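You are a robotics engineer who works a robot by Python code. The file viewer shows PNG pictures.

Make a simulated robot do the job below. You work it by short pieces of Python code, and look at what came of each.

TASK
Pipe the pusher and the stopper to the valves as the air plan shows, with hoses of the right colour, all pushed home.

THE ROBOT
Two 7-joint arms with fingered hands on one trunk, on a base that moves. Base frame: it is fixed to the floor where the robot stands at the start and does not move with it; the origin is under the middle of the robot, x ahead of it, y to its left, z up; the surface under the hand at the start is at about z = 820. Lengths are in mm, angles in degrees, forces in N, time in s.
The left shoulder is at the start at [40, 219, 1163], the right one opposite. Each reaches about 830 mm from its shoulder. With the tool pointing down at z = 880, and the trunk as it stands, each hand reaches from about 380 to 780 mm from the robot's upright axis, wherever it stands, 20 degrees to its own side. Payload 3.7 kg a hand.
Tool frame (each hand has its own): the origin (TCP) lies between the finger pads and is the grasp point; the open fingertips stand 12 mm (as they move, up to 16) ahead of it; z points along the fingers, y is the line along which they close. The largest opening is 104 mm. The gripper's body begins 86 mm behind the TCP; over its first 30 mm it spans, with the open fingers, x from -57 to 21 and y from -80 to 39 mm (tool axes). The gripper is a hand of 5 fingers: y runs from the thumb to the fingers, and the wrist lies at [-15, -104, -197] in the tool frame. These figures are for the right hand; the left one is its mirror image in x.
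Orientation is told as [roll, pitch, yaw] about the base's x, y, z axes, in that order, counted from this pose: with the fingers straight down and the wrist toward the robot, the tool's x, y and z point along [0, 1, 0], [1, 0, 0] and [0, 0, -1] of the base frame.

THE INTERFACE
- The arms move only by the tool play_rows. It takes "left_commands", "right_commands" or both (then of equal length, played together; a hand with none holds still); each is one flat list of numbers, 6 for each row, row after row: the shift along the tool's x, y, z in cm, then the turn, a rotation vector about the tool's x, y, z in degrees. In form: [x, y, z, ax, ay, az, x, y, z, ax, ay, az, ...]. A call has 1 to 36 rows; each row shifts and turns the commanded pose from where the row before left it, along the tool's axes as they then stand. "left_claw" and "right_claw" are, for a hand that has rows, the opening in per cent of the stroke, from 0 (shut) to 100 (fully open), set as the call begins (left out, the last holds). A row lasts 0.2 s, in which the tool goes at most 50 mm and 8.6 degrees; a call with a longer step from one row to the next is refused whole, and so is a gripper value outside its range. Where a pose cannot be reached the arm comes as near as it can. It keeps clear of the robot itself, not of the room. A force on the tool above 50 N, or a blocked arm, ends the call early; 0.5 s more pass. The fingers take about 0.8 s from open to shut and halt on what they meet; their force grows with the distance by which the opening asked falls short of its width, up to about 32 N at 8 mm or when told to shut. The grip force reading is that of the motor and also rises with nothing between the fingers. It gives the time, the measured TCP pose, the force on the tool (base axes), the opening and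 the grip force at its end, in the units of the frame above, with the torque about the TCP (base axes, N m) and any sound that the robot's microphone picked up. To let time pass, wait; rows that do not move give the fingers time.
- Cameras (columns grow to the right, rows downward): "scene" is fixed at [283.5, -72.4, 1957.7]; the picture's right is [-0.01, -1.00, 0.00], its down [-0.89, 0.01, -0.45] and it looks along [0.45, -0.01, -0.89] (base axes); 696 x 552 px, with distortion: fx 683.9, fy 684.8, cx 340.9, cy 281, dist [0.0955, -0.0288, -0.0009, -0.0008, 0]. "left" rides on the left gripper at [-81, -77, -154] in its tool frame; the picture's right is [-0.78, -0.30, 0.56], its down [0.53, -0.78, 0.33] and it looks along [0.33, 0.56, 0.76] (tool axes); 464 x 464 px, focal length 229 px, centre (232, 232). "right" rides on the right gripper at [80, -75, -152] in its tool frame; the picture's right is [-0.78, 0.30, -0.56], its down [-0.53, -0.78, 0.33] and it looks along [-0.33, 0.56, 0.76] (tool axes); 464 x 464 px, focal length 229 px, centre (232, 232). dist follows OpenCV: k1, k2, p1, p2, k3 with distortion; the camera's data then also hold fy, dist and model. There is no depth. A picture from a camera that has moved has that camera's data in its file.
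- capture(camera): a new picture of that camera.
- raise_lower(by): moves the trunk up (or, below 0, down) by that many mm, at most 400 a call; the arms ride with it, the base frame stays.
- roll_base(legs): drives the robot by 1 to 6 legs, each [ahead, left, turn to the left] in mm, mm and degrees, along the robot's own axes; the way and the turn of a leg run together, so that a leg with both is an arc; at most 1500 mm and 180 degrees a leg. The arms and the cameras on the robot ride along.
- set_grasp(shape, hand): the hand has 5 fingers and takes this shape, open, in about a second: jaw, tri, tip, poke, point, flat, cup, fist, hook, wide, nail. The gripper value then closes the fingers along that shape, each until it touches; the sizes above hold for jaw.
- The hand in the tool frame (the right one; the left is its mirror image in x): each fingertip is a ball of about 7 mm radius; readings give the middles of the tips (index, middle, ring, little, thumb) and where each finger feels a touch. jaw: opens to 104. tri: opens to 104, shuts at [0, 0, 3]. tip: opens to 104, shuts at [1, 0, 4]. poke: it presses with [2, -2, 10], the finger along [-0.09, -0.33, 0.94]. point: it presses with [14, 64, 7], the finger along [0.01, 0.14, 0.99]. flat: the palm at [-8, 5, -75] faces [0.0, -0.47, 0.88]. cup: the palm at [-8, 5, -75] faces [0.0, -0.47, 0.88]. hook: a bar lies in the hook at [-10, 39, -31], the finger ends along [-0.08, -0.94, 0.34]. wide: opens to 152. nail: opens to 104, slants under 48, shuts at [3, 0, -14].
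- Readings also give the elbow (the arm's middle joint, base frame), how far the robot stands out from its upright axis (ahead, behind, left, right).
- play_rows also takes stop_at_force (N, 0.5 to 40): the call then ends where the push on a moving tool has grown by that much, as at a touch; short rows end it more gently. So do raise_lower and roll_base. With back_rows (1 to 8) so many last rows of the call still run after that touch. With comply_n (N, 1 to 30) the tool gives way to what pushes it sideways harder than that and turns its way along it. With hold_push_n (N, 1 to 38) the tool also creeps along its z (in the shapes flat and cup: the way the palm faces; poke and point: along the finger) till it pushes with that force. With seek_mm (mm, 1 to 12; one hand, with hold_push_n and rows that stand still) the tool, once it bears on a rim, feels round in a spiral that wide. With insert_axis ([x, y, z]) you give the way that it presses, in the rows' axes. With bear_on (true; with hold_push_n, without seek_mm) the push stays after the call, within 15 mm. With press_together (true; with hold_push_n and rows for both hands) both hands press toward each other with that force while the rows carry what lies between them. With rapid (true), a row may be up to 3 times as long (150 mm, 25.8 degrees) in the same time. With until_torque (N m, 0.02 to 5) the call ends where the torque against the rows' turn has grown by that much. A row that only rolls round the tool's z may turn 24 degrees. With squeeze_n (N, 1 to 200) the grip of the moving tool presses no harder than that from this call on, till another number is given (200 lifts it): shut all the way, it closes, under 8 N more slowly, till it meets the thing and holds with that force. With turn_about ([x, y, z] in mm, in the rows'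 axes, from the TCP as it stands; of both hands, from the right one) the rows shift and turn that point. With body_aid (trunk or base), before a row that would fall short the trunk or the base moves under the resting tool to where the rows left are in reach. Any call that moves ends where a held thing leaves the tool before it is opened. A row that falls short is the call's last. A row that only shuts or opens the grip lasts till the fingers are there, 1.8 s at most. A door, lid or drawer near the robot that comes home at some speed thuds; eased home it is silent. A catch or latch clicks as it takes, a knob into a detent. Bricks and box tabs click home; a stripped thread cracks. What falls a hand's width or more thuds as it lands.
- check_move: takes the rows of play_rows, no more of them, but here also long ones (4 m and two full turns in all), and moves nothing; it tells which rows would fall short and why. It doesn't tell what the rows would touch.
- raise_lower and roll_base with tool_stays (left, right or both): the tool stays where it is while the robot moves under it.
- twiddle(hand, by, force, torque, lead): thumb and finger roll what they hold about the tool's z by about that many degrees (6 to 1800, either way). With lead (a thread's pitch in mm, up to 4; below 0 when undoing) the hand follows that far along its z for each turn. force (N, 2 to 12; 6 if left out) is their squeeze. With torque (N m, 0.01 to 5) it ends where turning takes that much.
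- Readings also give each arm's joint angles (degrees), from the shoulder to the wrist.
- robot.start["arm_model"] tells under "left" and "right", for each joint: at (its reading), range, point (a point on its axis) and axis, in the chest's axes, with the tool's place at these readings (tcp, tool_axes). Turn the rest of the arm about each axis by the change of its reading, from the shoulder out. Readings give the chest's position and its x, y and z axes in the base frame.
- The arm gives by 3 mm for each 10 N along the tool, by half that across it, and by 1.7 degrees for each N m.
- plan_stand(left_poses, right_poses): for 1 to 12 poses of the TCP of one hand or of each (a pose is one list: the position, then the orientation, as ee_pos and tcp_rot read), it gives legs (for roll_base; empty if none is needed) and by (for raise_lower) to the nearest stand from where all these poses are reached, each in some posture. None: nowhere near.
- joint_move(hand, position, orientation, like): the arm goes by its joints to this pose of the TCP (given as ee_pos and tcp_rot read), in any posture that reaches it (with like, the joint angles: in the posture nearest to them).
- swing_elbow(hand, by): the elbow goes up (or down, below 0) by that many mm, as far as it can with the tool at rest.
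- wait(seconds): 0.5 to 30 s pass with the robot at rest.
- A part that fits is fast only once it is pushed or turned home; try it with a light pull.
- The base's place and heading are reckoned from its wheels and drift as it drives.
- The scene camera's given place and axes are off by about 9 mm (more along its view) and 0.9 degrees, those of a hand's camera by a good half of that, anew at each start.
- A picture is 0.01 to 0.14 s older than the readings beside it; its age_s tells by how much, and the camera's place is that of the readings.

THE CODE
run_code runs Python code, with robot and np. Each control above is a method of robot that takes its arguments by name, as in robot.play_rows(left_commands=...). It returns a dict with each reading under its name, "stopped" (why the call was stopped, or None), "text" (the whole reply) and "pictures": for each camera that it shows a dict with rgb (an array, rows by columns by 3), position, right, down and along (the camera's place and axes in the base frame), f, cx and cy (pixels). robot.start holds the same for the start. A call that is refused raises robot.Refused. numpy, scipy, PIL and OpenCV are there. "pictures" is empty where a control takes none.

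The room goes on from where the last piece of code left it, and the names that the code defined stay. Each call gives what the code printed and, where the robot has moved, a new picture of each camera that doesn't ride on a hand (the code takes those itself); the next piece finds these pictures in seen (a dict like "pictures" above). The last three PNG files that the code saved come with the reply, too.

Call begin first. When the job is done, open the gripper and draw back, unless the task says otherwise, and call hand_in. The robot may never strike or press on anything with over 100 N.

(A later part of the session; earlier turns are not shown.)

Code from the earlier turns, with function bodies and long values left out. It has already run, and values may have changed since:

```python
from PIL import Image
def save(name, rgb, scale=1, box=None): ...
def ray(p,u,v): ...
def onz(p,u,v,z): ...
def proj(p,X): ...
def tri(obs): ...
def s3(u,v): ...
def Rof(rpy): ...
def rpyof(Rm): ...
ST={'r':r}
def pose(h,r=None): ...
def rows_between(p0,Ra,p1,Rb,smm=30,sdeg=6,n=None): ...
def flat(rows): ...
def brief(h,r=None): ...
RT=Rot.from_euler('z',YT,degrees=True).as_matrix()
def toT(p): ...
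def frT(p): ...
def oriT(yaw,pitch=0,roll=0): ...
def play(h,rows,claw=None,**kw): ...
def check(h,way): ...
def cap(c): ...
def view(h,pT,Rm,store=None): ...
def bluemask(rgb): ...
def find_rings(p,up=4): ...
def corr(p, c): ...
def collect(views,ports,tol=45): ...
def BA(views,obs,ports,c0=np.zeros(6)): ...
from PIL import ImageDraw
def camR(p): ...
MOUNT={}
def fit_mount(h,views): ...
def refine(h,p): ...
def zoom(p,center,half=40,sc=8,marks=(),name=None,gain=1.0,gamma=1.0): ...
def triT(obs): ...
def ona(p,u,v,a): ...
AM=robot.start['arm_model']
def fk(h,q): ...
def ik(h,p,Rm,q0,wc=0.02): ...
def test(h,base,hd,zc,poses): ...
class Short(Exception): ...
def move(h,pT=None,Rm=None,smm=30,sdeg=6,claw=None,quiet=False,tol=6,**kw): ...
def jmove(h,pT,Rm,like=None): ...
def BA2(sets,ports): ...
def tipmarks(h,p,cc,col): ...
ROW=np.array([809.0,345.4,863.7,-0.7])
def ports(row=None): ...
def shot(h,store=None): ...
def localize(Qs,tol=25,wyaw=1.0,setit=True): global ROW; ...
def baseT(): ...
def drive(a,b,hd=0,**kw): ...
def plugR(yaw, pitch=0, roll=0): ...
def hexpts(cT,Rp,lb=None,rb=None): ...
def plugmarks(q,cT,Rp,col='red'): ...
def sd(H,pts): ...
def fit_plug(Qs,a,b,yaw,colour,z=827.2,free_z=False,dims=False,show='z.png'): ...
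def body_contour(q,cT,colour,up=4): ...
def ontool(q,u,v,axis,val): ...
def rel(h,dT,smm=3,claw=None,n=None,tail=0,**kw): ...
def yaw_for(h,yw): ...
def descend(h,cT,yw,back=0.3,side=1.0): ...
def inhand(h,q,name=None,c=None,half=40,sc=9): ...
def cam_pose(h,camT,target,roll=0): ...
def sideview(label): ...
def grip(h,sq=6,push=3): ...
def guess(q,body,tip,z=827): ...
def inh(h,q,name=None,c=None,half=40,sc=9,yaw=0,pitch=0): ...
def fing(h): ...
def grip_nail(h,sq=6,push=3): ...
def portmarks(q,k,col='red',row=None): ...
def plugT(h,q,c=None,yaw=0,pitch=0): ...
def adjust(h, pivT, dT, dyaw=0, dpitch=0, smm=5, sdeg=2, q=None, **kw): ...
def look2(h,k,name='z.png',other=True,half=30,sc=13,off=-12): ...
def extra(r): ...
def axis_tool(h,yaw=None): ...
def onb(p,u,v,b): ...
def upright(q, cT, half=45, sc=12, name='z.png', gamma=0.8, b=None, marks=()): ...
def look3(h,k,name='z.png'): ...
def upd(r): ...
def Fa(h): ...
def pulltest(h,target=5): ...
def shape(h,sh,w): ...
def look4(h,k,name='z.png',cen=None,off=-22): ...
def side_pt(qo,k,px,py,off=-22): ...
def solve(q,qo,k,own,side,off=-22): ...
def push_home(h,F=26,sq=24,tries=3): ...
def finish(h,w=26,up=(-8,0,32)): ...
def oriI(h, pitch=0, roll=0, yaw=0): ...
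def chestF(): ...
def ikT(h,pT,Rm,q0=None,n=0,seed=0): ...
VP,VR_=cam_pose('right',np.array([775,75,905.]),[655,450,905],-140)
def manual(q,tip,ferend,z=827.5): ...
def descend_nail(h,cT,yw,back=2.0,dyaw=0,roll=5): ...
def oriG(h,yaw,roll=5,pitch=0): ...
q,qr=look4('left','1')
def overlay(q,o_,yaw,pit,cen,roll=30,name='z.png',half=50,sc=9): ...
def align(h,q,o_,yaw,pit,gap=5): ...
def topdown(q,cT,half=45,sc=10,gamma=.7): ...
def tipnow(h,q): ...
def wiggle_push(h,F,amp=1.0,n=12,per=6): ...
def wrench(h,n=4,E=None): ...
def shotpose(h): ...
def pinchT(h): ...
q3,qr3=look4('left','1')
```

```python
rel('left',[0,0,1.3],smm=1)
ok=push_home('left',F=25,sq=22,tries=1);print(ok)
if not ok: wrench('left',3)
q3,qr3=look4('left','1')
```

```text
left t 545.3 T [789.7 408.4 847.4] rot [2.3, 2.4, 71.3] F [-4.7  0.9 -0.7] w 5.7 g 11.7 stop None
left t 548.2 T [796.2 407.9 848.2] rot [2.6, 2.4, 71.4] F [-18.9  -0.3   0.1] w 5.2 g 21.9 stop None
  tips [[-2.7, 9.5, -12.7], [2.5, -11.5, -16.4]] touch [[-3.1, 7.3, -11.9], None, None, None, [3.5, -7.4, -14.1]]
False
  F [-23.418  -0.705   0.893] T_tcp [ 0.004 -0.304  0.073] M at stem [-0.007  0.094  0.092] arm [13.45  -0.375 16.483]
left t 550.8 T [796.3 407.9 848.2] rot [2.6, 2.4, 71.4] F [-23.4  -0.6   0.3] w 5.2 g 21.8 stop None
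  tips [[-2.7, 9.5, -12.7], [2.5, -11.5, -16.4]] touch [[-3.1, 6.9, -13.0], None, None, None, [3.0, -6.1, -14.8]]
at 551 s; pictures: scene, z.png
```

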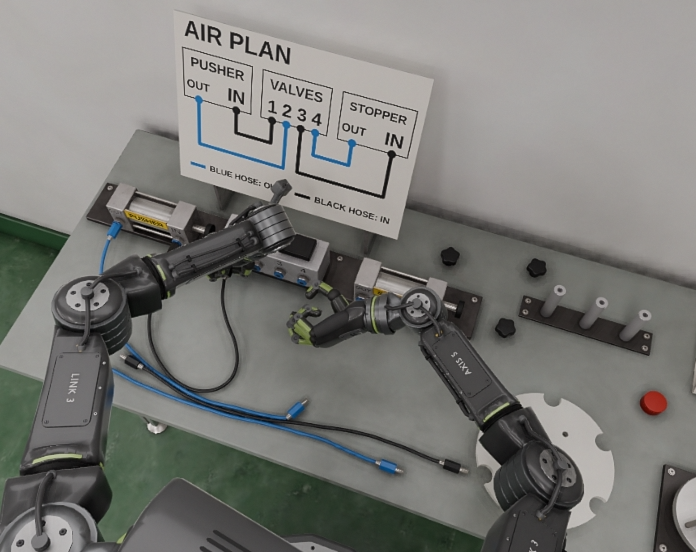

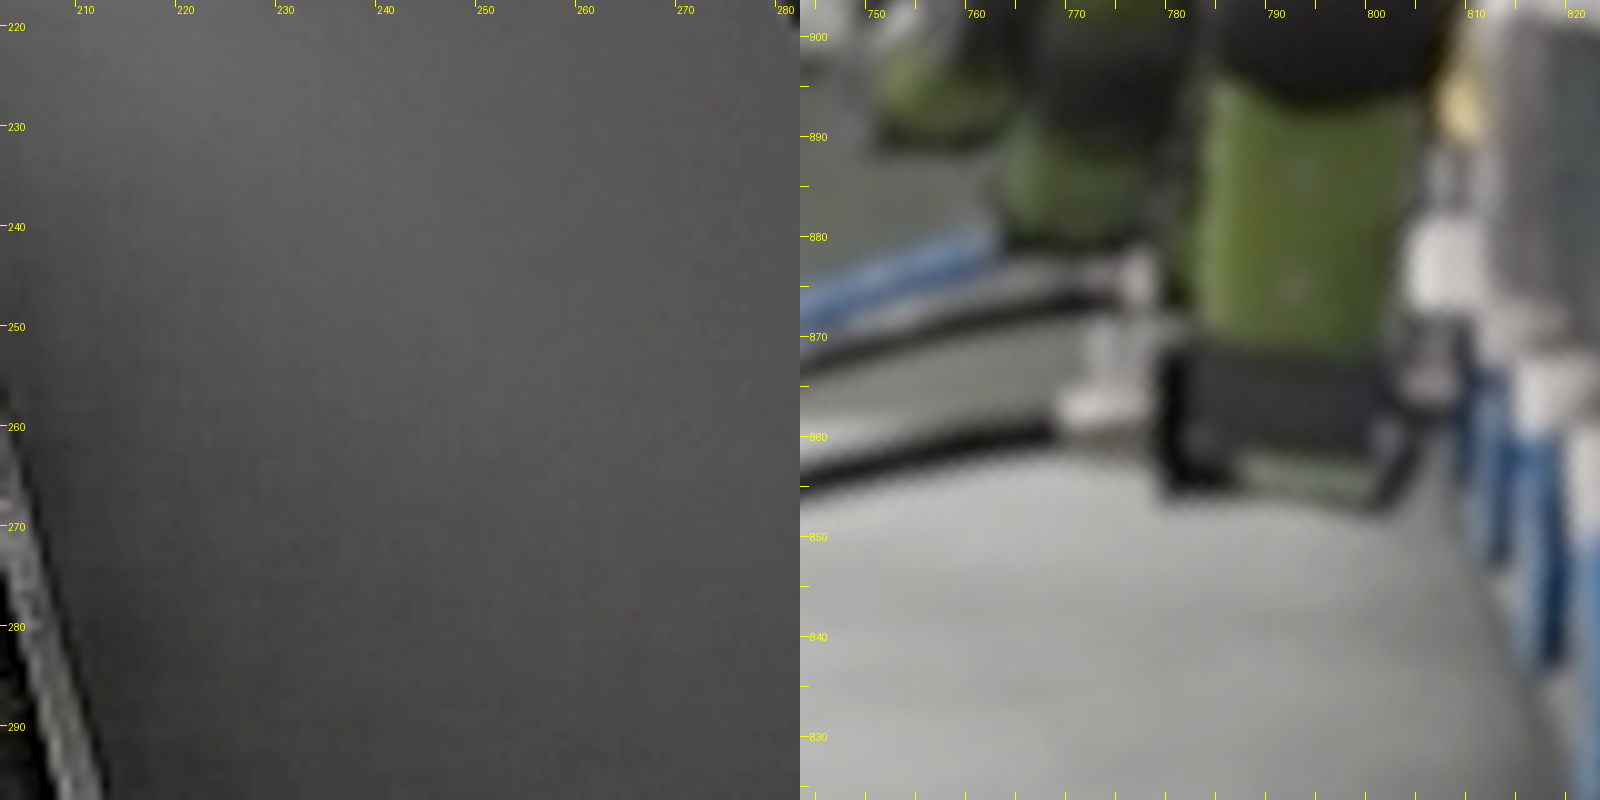

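```python
r=rel('left',[-12,0,0],smm=1,tail=3)
while Fa('left')[0]<-3: r=rel('left',[-1.5,0,0],smm=1,tail=3)
play('left',[[0]*6]*4,22);brief('left');fing('left')
adjust('left',pinchT('left'),[-7,0,0],dyaw=3,sdeg=2)
q3,qr3=look4('left','1')
```

```text
left t 554.0 T [793.7 408.2 848.9] rot [2.4, 2.5, 71.3] F [-2.6  0.7 -0.7] w 5.1 g 21.9 stop None
left t 555.6 T [794.  408.  849.4] rot [2.4, 2.5, 71.3] F [-0.2  0.3 -0.2] w 23.3 g 0.0 stop None
  tips [[-1.8, 19.5, -14.0], [-2.3, -18.7, -14.9]] touch None
left t 556.4 T [785.2 407.1 849.5] rot [2.3, 2.5, 74.4] F [-0.3 -0.3 -0.6] w 23.0 g 0.0 stop None
left t 556.9 T [785.2 407.1 849.4] rot [2.5, 2.4, 74.3] F [-0.2 -0.1 -0. ] w 23.0 g 0.0 stop None
  tips [[-1.8, 19.5, -14.0], [-2.3, -18.7, -14.9]] touch None
at 557 s; pictures: scene, z.png
```

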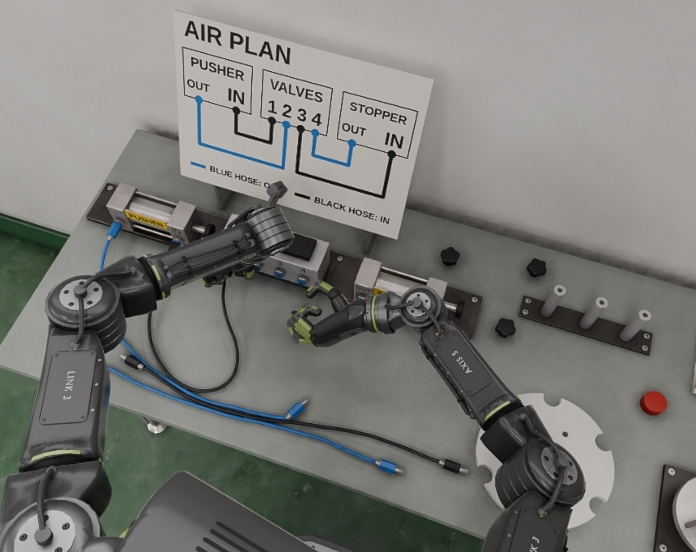

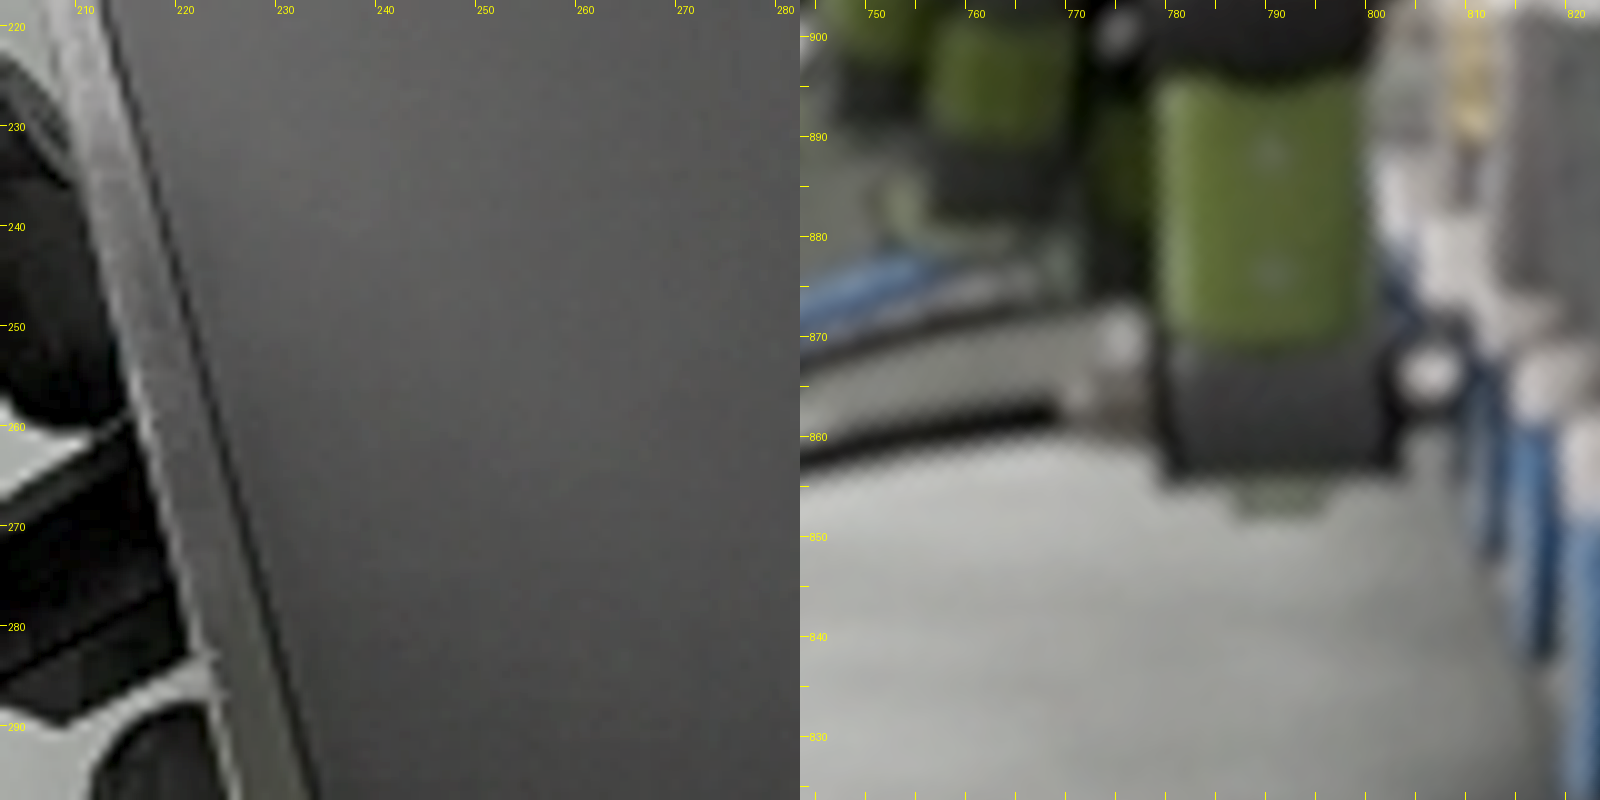

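```python
play('left',[[0]*6]*5,0,squeeze_n=24);brief('left');fing('left')
wrench('left',2)
ok=push_home('left',F=27,sq=24,tries=1);print(ok)
if not ok: wrench('left',3)
q3,qr3=look4('left','1')
```

```text
left t 558.9 T [784.7 407.  849.6] rot [2.4, 2.5, 74.4] F [-1.3  0.1  0.2] w 9.3 g 24.0 stop None
  tips [[-4.6, 11.5, -13.6], [-2.3, -12.6, -15.9]] touch [[-4.2, 7.4, -14.6], None, None, None, [-3.2, -7.8, -15.0]]
  F [-2.398 -0.064  0.185] T_tcp [-0.032 -0.044  0.045] M at stem [-0.033 -0.004  0.046] arm [24.9    0.232 14.744]
   HEARD>> snap
left t 562.6 T [794.9 407.6 848. ] rot [2.6, 2.4, 74.7] F [-17.3   0.3   1.1] w 8.2 g 23.6 stop None
  tips [[-2.9, 11.3, -13.5], [2.4, -12.5, -16.2]] touch [[-2.7, 7.2, -14.2], None, None, None, [2.2, -7.0, -16.3]]
True
left t 563.1 T [795.1 407.5 848. ] rot [2.6, 2.4, 74.7] F [-22.9   0.4   2.3] w 8.2 g 23.4 stop None
  tips [[-2.9, 11.3, -13.5], [2.4, -12.5, -16.2]] touch [[-2.5, 6.7, -13.5], None, None, None, [2.3, -6.3, -16.9]]
at 563 s; pictures: scene, z.png
```

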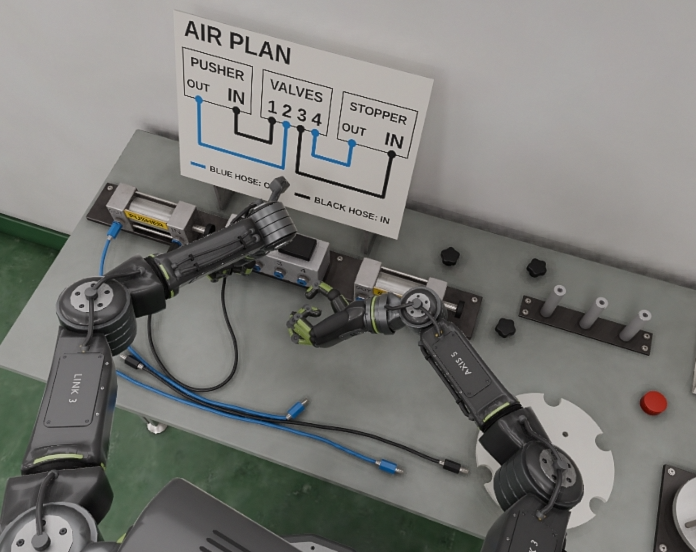

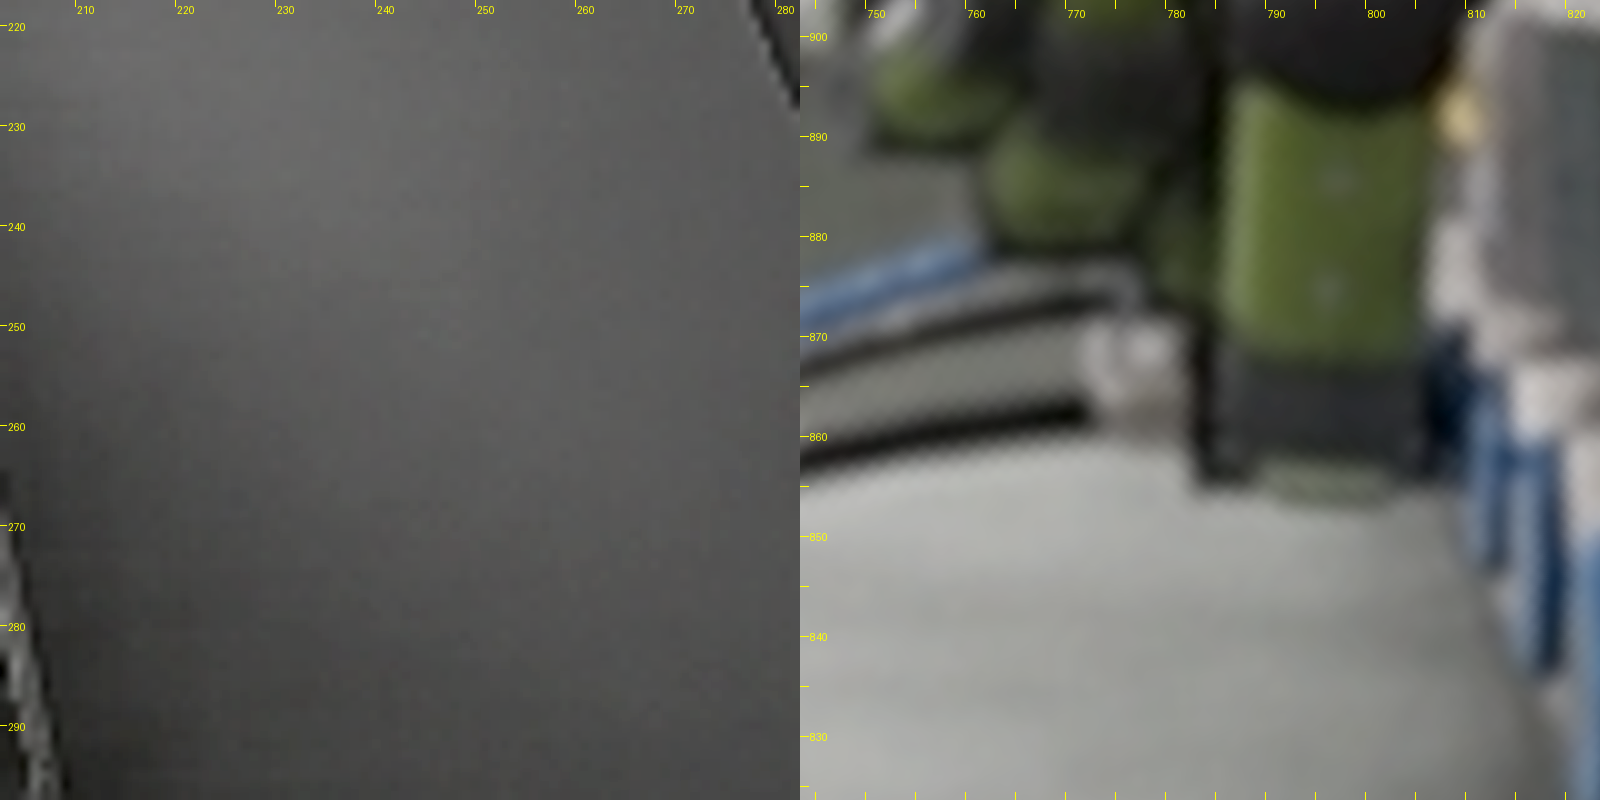

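```python
np.set_printoptions(precision=2,suppress=True)
rel('left',[-8,0,0],smm=1,tail=2)
finish('left')
move('right',VP+[0,-120,50],VR_,smm=40)
move('right',[690,-70,1040],VR_,smm=40)
move('left',[715,400,905],oriT(55),smm=15)
q=shot('left');save('l.png',q['rgb'],2)
move('left',[640,260,930],oriT(30),smm=30)
q=shot('left');save('l2.png',q['rgb'],2)
```

```text
left t 565.2 T [794.  407.  848.4] rot [2.6, 2.4, 74.4] F [-8.6 -0.5 -1.4] w 8.1 g 24.1 stop None
left t 566.3 T [793.7 406.3 849.9] rot [2.5, 2.7, 74.4] F [-3.6  0.8 -0.4] w 8.1 g 23.6 stop None
left t 567.2 T [793.7 406.4 849.7] rot [2.4, 2.5, 74.3] F [-1.9 -0.3  0.1] w 8.3 g 23.7 stop None
left t 568.6 T [793.2 406.4 849.8] rot [2.4, 2.5, 74.2] F [ 0.5 -0.6 -0. ] w 8.2 g 24.8 stop None
left t 569.5 T [793.1 406.4 850.1] rot [2.4, 2.5, 74.3] F [ 5.   0.2 -2.3] w 8.2 g 23.4 stop None
left t 570.4 T [792.7 407.5 849.5] rot [2.6, 2.6, 74.3] F [ 7.5 -0.7 -1.3] w 8.2 g 24.1 stop None
  tips [[-2.9, 11.3, -13.5], [0.2, -12.4, -15.2]] touch [[-2.6, 6.9, -14.8], None, None, None, [0.1, -7.7, -16.3]]
left t 571.0 T [793.  407.5 849.5] rot [2.7, 2.4, 74.4] F [ 3.4 -1.2  1.3] w 8.2 g 24.4 stop None
left t 572.8 T [792.3 408.  851.3] rot [2.6, 2.4, 74.2] F [ 1.  -0.4 -0.6] w 27.8 g 0.0 stop None
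  tips [[-1.6, 20.9, -14.1], [-2.4, -21.1, -15.6]] touch None
left t 575.0 T [783.9 408.  882.9] rot [2.6, 2.4, 74.2] F [-1.2  0.3  0.6] w 27.8 g 0.0 stop None
right t 576.4 T [739.4 134.4 982.3] rot [-83.5, 24.0, 140.1] F [ 0.1 -0.2  1.2] w 28.2 g 0.0 stop None
right t 578.7 T [ 690.5  -70.  1039.3] rot [-83.9, 23.6, 140.2] F [-0.7  0.8 -0.1] w 28.2 g 0.0 stop None
left t 581.2 T [717.7 401.4 905.3] rot [0.0, 0.1, 34.8] F [-0.7  1.3  0.6] w 27.8 g 0.1 stop None
left t 583.5 T [640.2 261.1 929.7] rot [0.1, -0.3, 10.3] F [-0.8 -0.6  0.3] w 27.8 g 0.1 stop None
at 584 s; pictures: scene, l.png, l2.png
```

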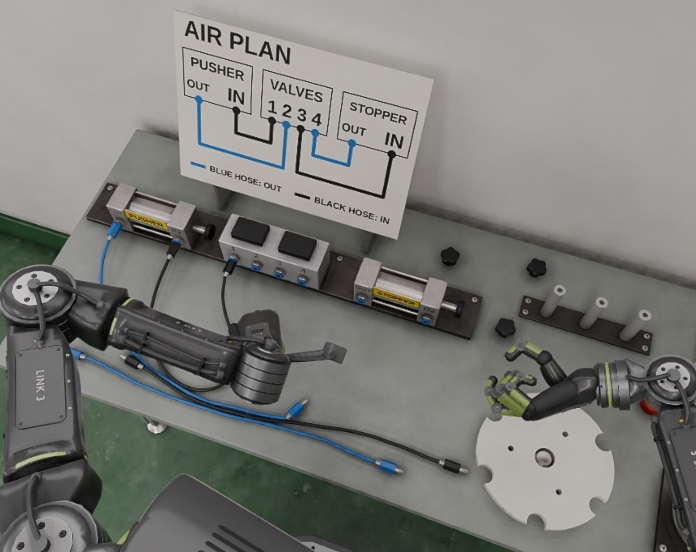

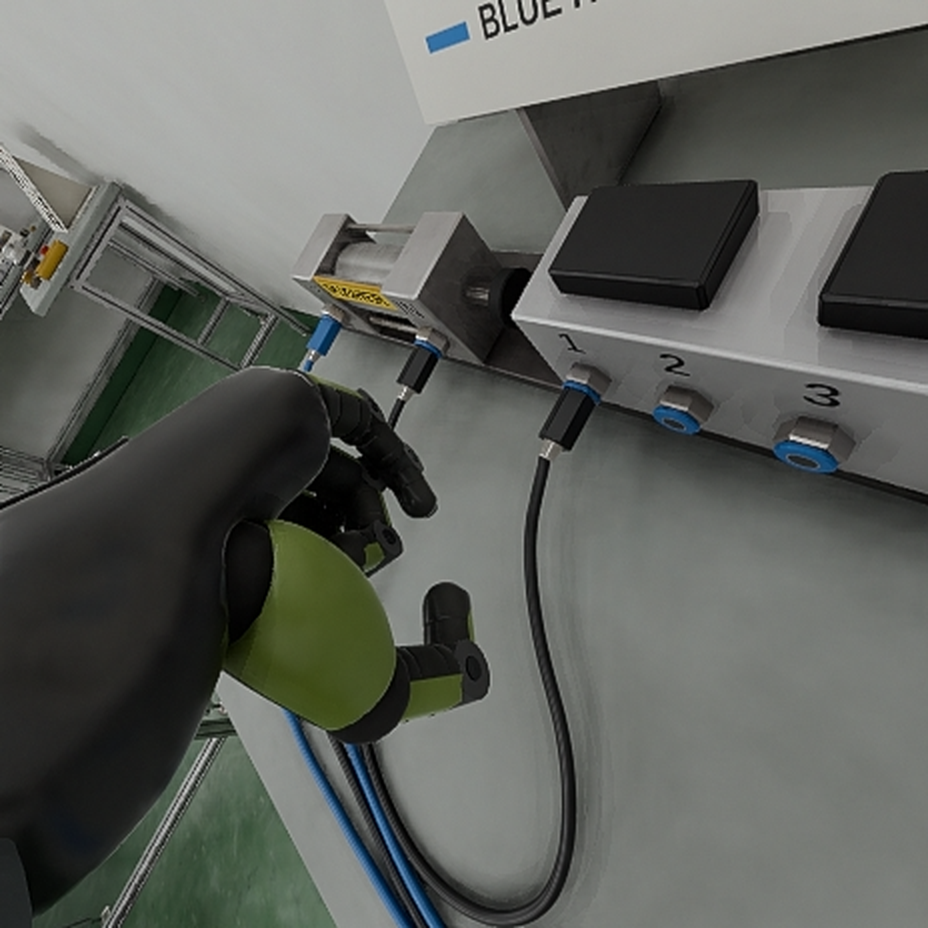

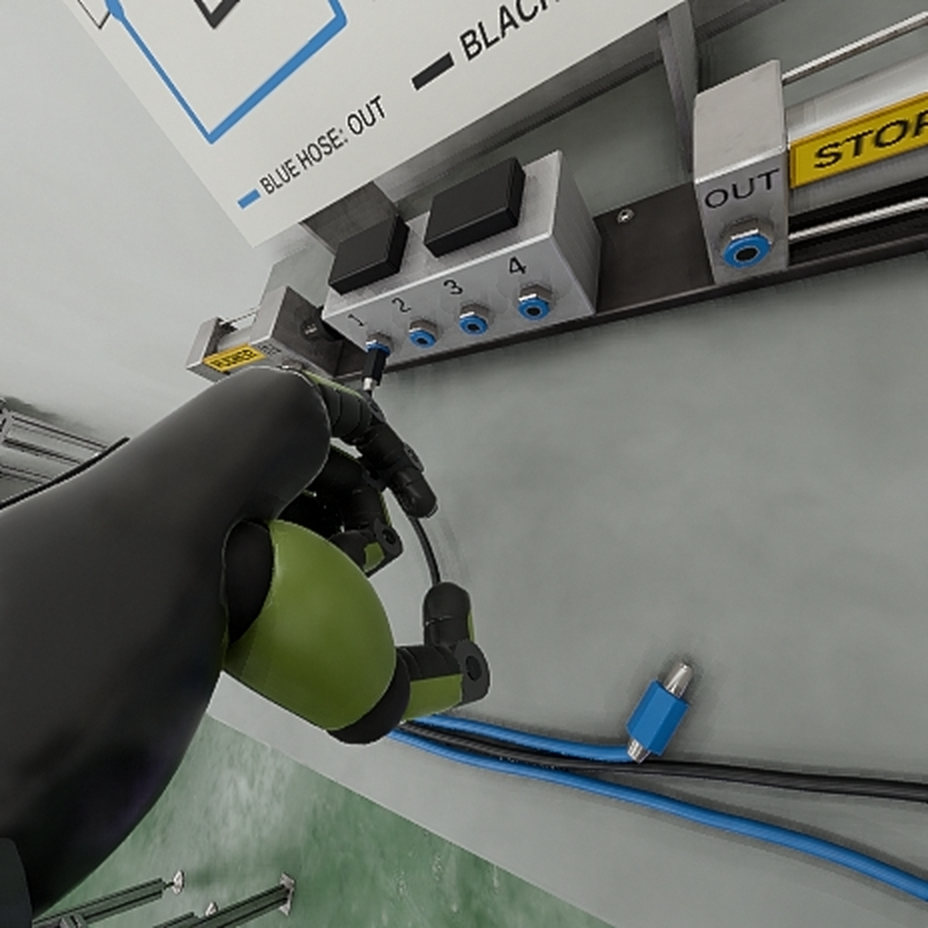

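```python
cB,ywB=manual(q,(683/2,668/2),(637/2,757/2))
def segd(a,b,c,d):
    t=np.linspace(0,1,25)[:,None];A=a+t*(b-a);B=c+t*(d-c);return np.linalg.norm(A[:,None]-B[None],axis=2).min()
def caps(h,pT,Rm,qq):
    s=1 if h=='right' else -1;o,Rb=chestF();pts=[toT(o+Rb@x) for x in fk(h,qq)[2]]
    f=lambda v:np.array(pT)+RT.T@Rm@np.array([v[0]*s,v[1],v[2]],float)
    return [(pts[1],pts[3],55),(pts[3],pts[5],45),(pts[5],f([-15,-20,-90]),52),(f([-15,10,-70]),f([-10,30,-25]),35),(f([0,-50,-70]),f([0,-35,-20]),18),(f([80,-75,-152]),f([30,-85,-175]),25)]
def clearance(A,B): return min(segd(a,b,c,d)-r1-r2 for a,b,r1 in A for c,d,r2 in B)
Rl=oriG('left',90,-18);pl=np.array([785,368,851.]);sol=ikT('left',pl,Rl);print(sol[0][:2]);CL=caps('left',pl,Rl,sol[0][1])
for cam,tg in (([778,80,900],[550,400,900]),([778,60,900],[500,400,910]),([778,40,900],[600,400,900])):
  for roll in (-140,-165):
    pT,Rt=cam_pose('right',np.array(cam,float),tg,roll);sol=ikT('right',pT,Rt,q0=[63,13,-79,65,-44,54,-11])
    Rm_,t_=MOUNT['right'];C=Rt@Rm_;fake=dict(position=frT(cam),right=C[:,0],down=C[:,1],along=C[:,2],f=229,cx=232,cy=232)
    if sol: print(cam,roll,pT,round(sol[0][0]),np.round(sol[0][1]),'clear',round(clearance(CL,caps('right',pT,Rt,sol[0][1]))),'px',proj(fake,frT([795,364,864])),'low',min(min(a[2],b[2])-r_ for a,b,r_ in caps('right',pT,Rt,sol[0][1])).round())
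```

```text
len 44.502292553632195 [590.01 207.65 827.5 ] -25.59580960671881
(np.float64(7.220049256459291), array([  80.95,   14.82, -111.7 ,   61.31,   58.61, -107.78,  140.46]))
[778, 80, 900] -140 [689.36 242.   926.76] 34 [ 66.  11. -83.  59. -38.  72. -21.] clear -2 px [ 66.54 322.23] low 875.0
[778, 80, 900] -165 [678.49 234.25 933.47] 41 [ 58.  18. -76.  69. -43.  63. -42.] clear 10 px [ 43.91 243.85] low 875.0
[778, 60, 900] -140 [679.23 215.26 930.93] 37 [ 67.  14. -85.  60. -34.  76. -24.] clear 11 px [ 43.74 335.05] low 875.0
[778, 60, 900] -165 [668.99 206.69 937.64] 44 [ 60.  21. -78.  70. -38.  68. -46.] clear 23 px [ 17.83 245.83] low 875.0
[778, 40, 900] -140 [716.28 214.04 926.76] 40 [ 63.  17. -77.  64. -43.  65. -16.] clear -1 px [114.77 292.33] low 875.0
[778, 40, 900] -165 [704.31 208.12 933.47] 45 [ 54.  22. -70.  75. -48.  57. -38.] clear 6 px [100.26 237.13] low 875.0
at 584 s; pictures: none, as the robot has not moved
```

```python
print(ROW, ports())
print(cB,ywB)
```

```text
[804.74 341.45 863.62  -0.6 ] {'PO': array([807.82, 636.93, 863.62]), 'PI': array([806.61, 520.94, 863.62]), '1': array([805.44, 408.94, 863.62]), '2': array([804.98, 363.94, 863.62]), '3': array([804.51, 318.95, 863.62]), '4': array([804.04, 273.95, 863.62]), 'SO': array([802.87, 161.96, 863.62]), 'SI': array([801.66,  45.96, 863.62])}
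[590.01 207.65 827.5 ] -25.59580960671881
at 584 s; pictures: none, as the robot has not moved
```

```python
p=cap('scene'); save('s.png',p['rgb'],2)
```

```text
at 584 s; pictures: s.png
```

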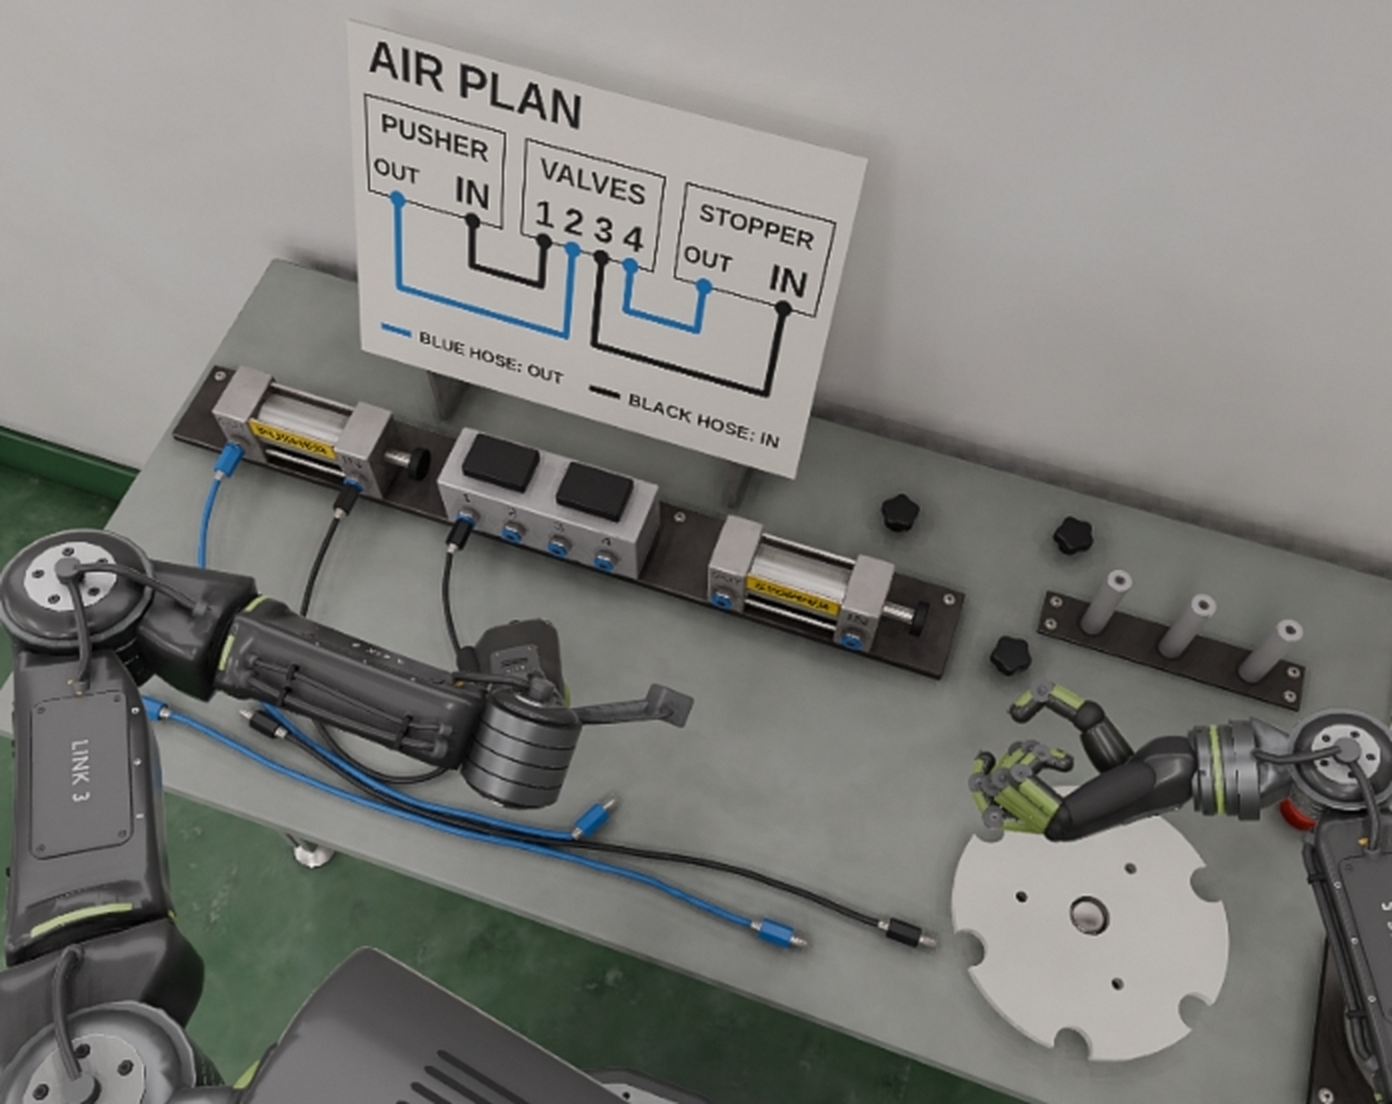

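```python
h='left'
print(baseT())
Rg=oriG(h,yaw_for(h,ywB),5)
print([ (round(m),np.round(qq)) for m,qq,e in ikT(h,[cB[0],cB[1],885],Rg)])
check(h,[([cB[0],cB[1],885],Rg),([cB[0],cB[1],813],Rg),([650,280,880],oriG(h,90,-10)),([757,364,852],oriG(h,90,-18))])
move(h,[cB[0],cB[1],885],Rg,smm=20)
q=shot(h)
cB2,ywB2=fit_plug([q],cB[0],cB[1],ywB,'blue')
save('l.png',q['rgb'],2)
```

```text
(array([227.29, 114.65]), -0.6999999999999993)
[(4, array([  94.,   17., -114.,  119.,   76., -100.,  168.]))]
every row is in reach
left fingertips at the last pose, as now bent (base frame): [[842.0, 96.0, 870.0], [821.0, 67.0, 895.0], [803.0, 68.0, 901.0], [792.0, 70.0, 907.0], [828.0, 58.0, 858.0]]
left t 585.8 T [589.4 207.4 885.7] rot [-0.2, 5.0, 44.2] F [0.2 0.7 0. ] w 27.8 g 0.1 stop None
plug a,b,yaw,z,L,R,pitch [590.49 208.45 -27.97 827.2   25.71   8.75  -0.  ] rms 0.4
at 586 s; pictures: scene, z.png, l.png
```

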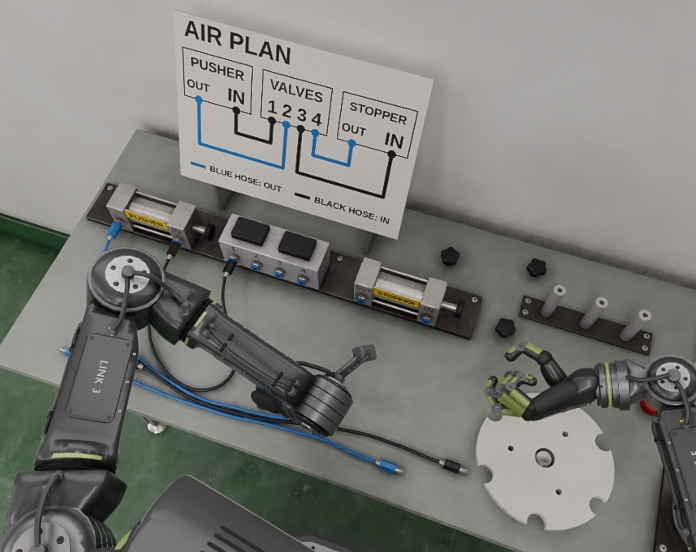

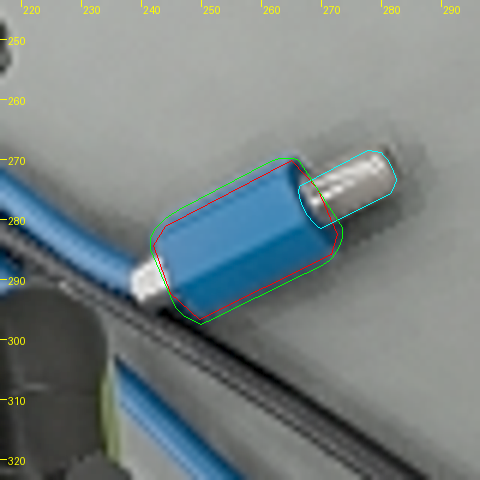

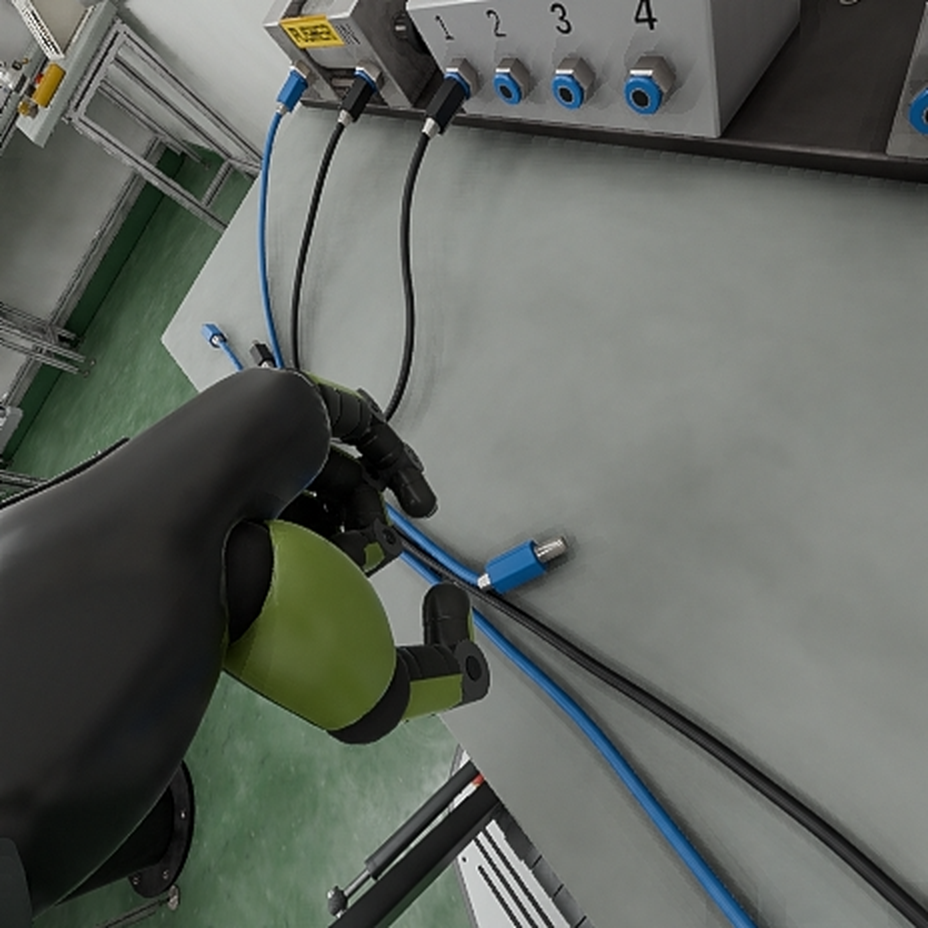

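```python
im=topdown(q,np.array([cB2[0],cB2[1],824]),half=55,sc=8)
I=Image.fromarray(im);dr=ImageDraw.Draw(I);n=880
def P2(T_): return (n/2+(cB2[1]-T_[1])*8,n/2+(cB2[0]-T_[0])*8)
Rg=oriG(h,yaw_for(h,ywB2),5);ax=plugR(ywB2)[:,0]
g=cB2-2.5*ax-RT.T@Rg@np.array([-2.8,-0.7,-14])
print(ST['r'][h+'_fingertips'])
p_,R_=pose(h)
for t in ST['r'][h+'_fingertips']:
    tl=np.array(t,float)
    if abs(tl[2])>300: tl=R_.T@(tl-p_)
    X=g+RT.T@Rg@tl;x,y=P2(X);dr.ellipse([x-56,y-56,x+56,y+56],outline='red');print(tl,X)
I.save('z.png')
print(ST['r'][h+'_joint angles'],AM[h]['range'])
```

```text
[[-1.6, 20.9, -14.1], [8.2, -4.0, -47.9], [24.7, -6.8, -56.3], [36.0, -8.0, -62.0], [-2.4, -21.1, -15.6]]
[ -1.6  20.9 -14.1] [597.32 229.2  825.42]
[  8.2  -4.  -47.9] [578.42 214.49 861.26]
[ 24.7  -6.8 -56.3] [562.88 220.41 869.87]
[ 36.  -8. -62.] [552.57 225.1  875.65]
[ -2.4 -21.1 -15.6] [578.47 191.99 830.57]
[89.6, 19.4, -108.4, 119.7, 72.7, -105.3, 166.6] [[-66.0, 170.0], [-23.0, 147.0], [-147.0, 147.0], [2.0, 144.0], [-164.0, 164.0], [-115.0, 115.0], [-172.0, 172.0]]
at 586 s; pictures: z.png
```

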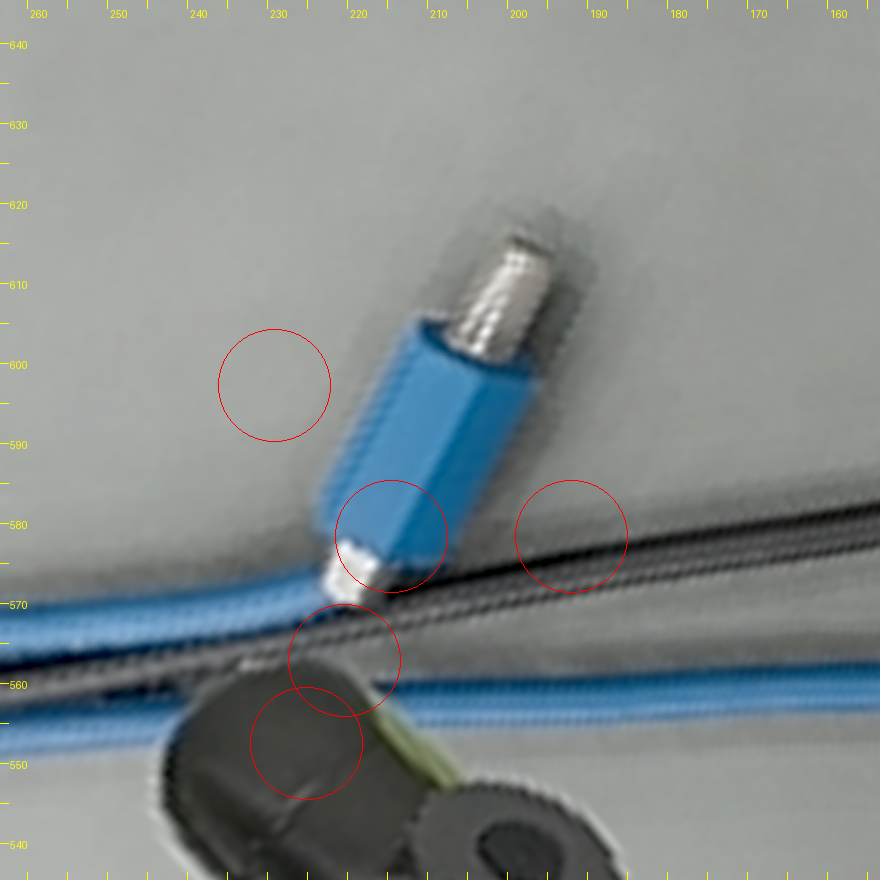

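```python
play(h,[[0]*6]*4,24);brief(h);fing(h)
side=plugR(ywB2)[:,1]
r=descend_nail(h,cB2+1.0*side,ywB2,back=1.8,roll=5)
q=shot(h);inh(h,q,'z.png');print(toT(q['tcp']))
```

```text
left t 587.3 T [589.1 207.1 885.8] rot [0.0, 5.0, 44.1] F [-0.1 -0.  -0. ] w 25.7 g 0.1 stop None
  tips [[-1.7, 20.0, -14.0], [-2.7, -19.9, -14.4]] touch None
left t 589.8 T [585.  211.5 833.4] rot [-0.2, 5.3, 42.2] F [ 0.9 -0.1 -0.4] w 25.7 g 0.1 stop None
err [ 1.92 -0.85]
left t 591.5 T [586.9 209.8 820.9] rot [-0.2, 5.3, 42.2] F [ 0.3 -0.4  0. ] w 25.7 g 0.1 stop None
left t 593.8 T [587.2 210.2 816.3] rot [-0.2, 5.4, 42.2] F [-1.1  0.2  1.6] w 25.5 g 0.1 stop stopped in row 8 (left hand): the force on the tool changed by as much as was asked; the commanded pose now lies on the row's line, as far along as the tool got
  tips [[-1.7, 20.0, -14.0], [-2.7, -19.9, -14.4]] touch None
[586.53 213.   815.64]
at 594 s; pictures: scene, z.png
```

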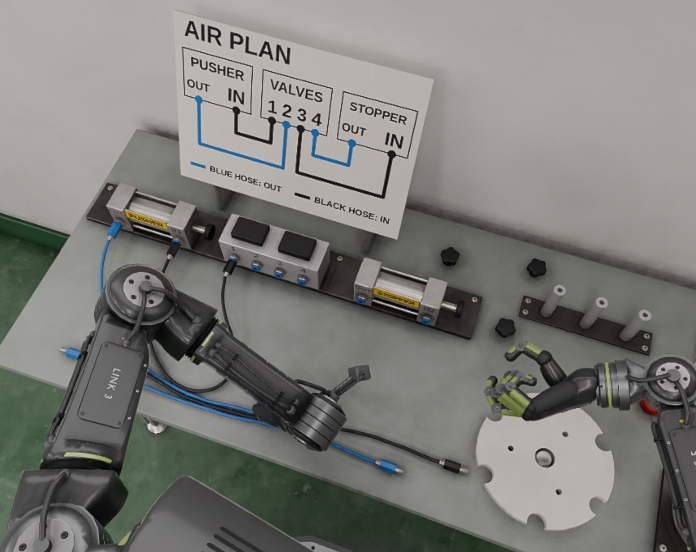

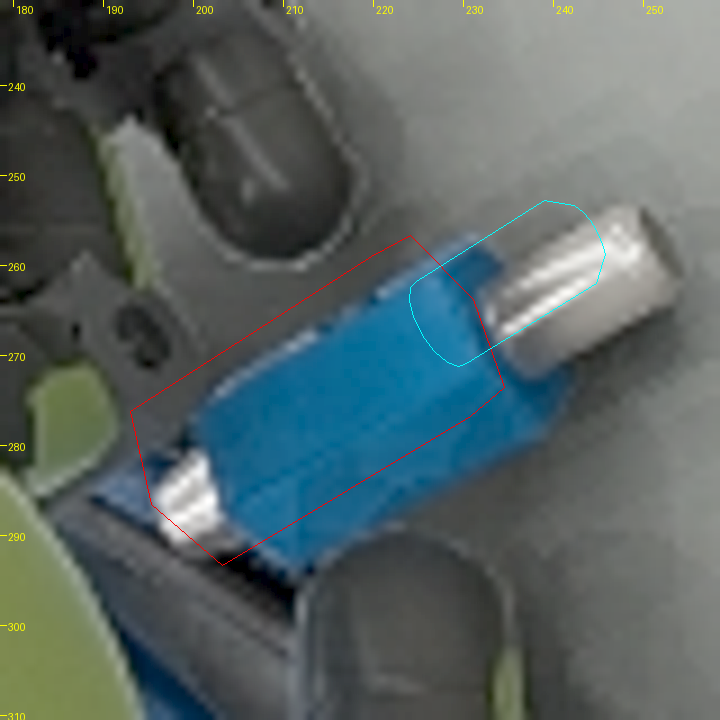

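```python
grip_nail(h,push=2)
```

```text
left t 596.5 T [587.1 209.9 816.6] rot [-0.2, 5.3, 42.2] F [ 0.  -0.4  1.9] w 10.6 g 5.5 stop None
  tips [[-2.8, 11.3, -13.4], [-3.2, -13.7, -15.3]] touch [[-3.1, 7.0, -11.7], None, None, None, [-3.6, -8.9, -12.5]]
left t 597.2 T [587.1 209.9 816.6] rot [-0.2, 5.3, 42.2] F [-0.7 -0.2  2.8] w 10.6 g 6.3 stop None
  tips [[-2.8, 11.3, -13.4], [-3.2, -13.7, -15.3]] touch [[-3.5, 6.7, -12.2], None, None, None, [-3.3, -7.9, -13.6]]
left t 598.6 T [586.3 210.7 824.8] rot [-0.2, 5.3, 42.2] F [-0.2  0.6 -0.6] w 10.2 g 5.9 stop None
  tips [[-4.0, 12.0, -13.2], [-3.3, -14.1, -14.9]] touch [[-2.4, 6.9, -11.5], None, None, None, [-2.9, -8.0, -12.1]]
at 599 s; pictures: scene, z.png
```

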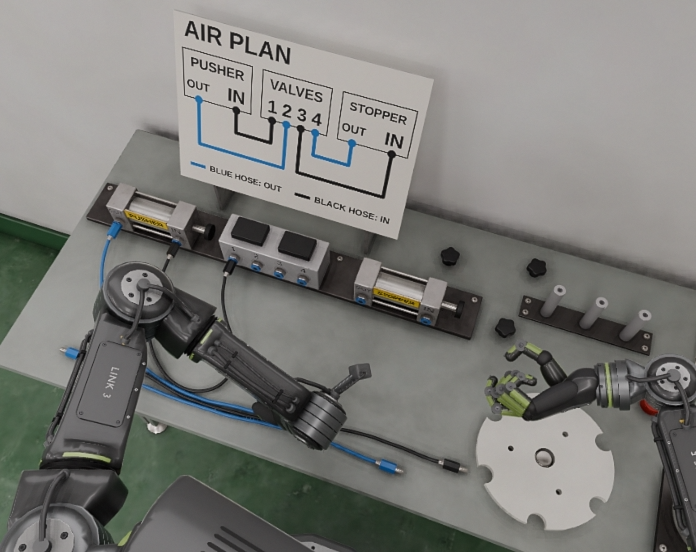

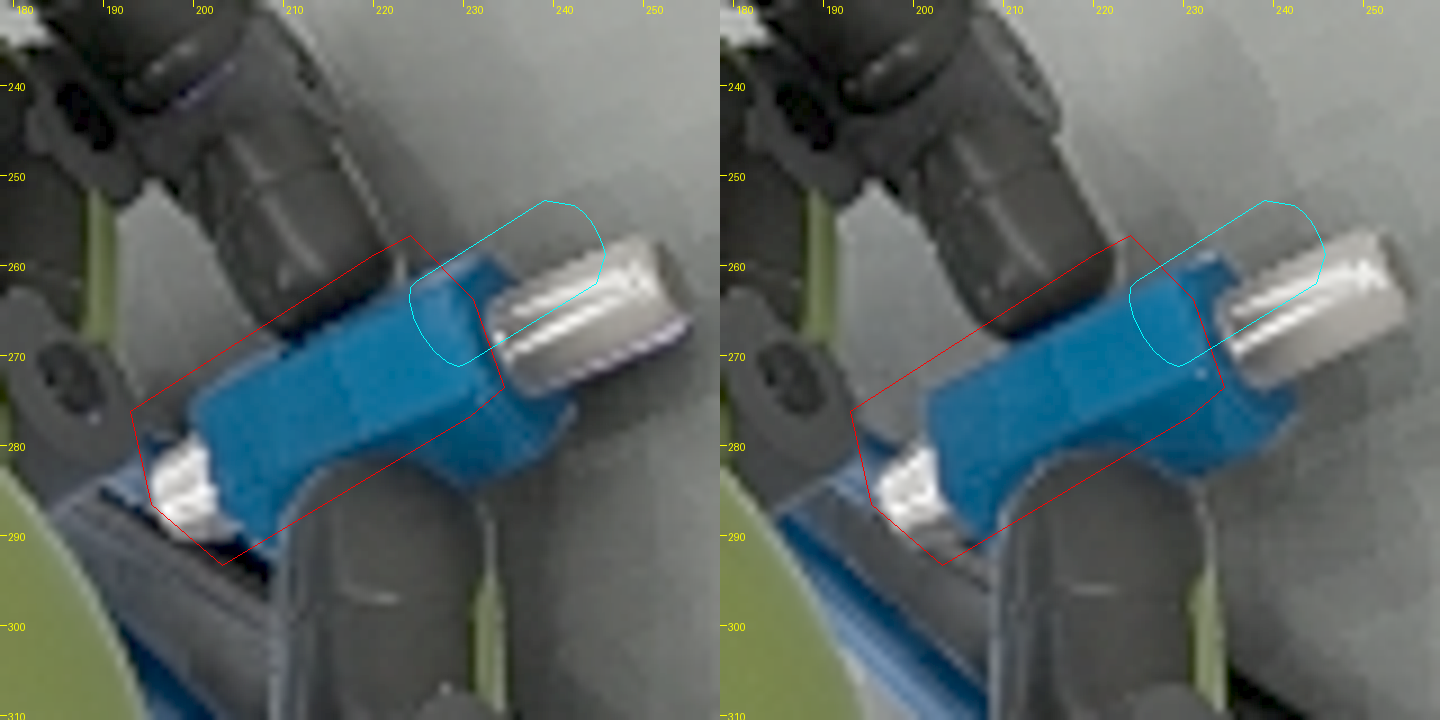

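```python
play(h,[[0]*6]*3,0,squeeze_n=11);brief(h);fing(h)
move(h,[592,215,845],oriG(h,66,2),smm=6);fing(h)
move(h,[650,275,862],oriG(h,84,-5),smm=10,sdeg=3);fing(h)
q=shot(h);inh(h,q,'z.png');save('l.png',q['rgb'],2)
```

```text
left t 599.9 T [586.5 210.6 824.7] rot [-0.2, 5.3, 42.2] F [-0.4  0.4 -0. ] w 8.6 g 10.8 stop None
  tips [[-4.5, 10.8, -12.6], [-3.3, -14.1, -14.9]] touch [[-1.6, 5.8, -8.9], None, None, None, [-2.7, -9.4, -11.7]]
left t 601.1 T [592.2 214.  844.6] rot [0.2, 1.6, 46.0] F [0.6 0.3 0.3] w 7.8 g 11.0 stop None
  tips [[-4.0, 10.1, -13.2], [-1.9, -14.0, -14.0]] touch [[-1.8, 5.4, -9.4], None, None, None, [-1.7, -8.4, -9.5]]
left t 603.4 T [650.8 275.8 862.7] rot [0.1, -4.6, 63.7] F [ 1.  -0.3  0.2] w 7.5 g 10.8 stop None
  tips [[-3.7, 9.4, -13.8], [-2.9, -14.2, -15.2]] touch [[-2.8, 5.5, -11.2], None, None, None, [-2.0, -8.2, -10.8]]
at 604 s; pictures: scene, z.png, l.png
```

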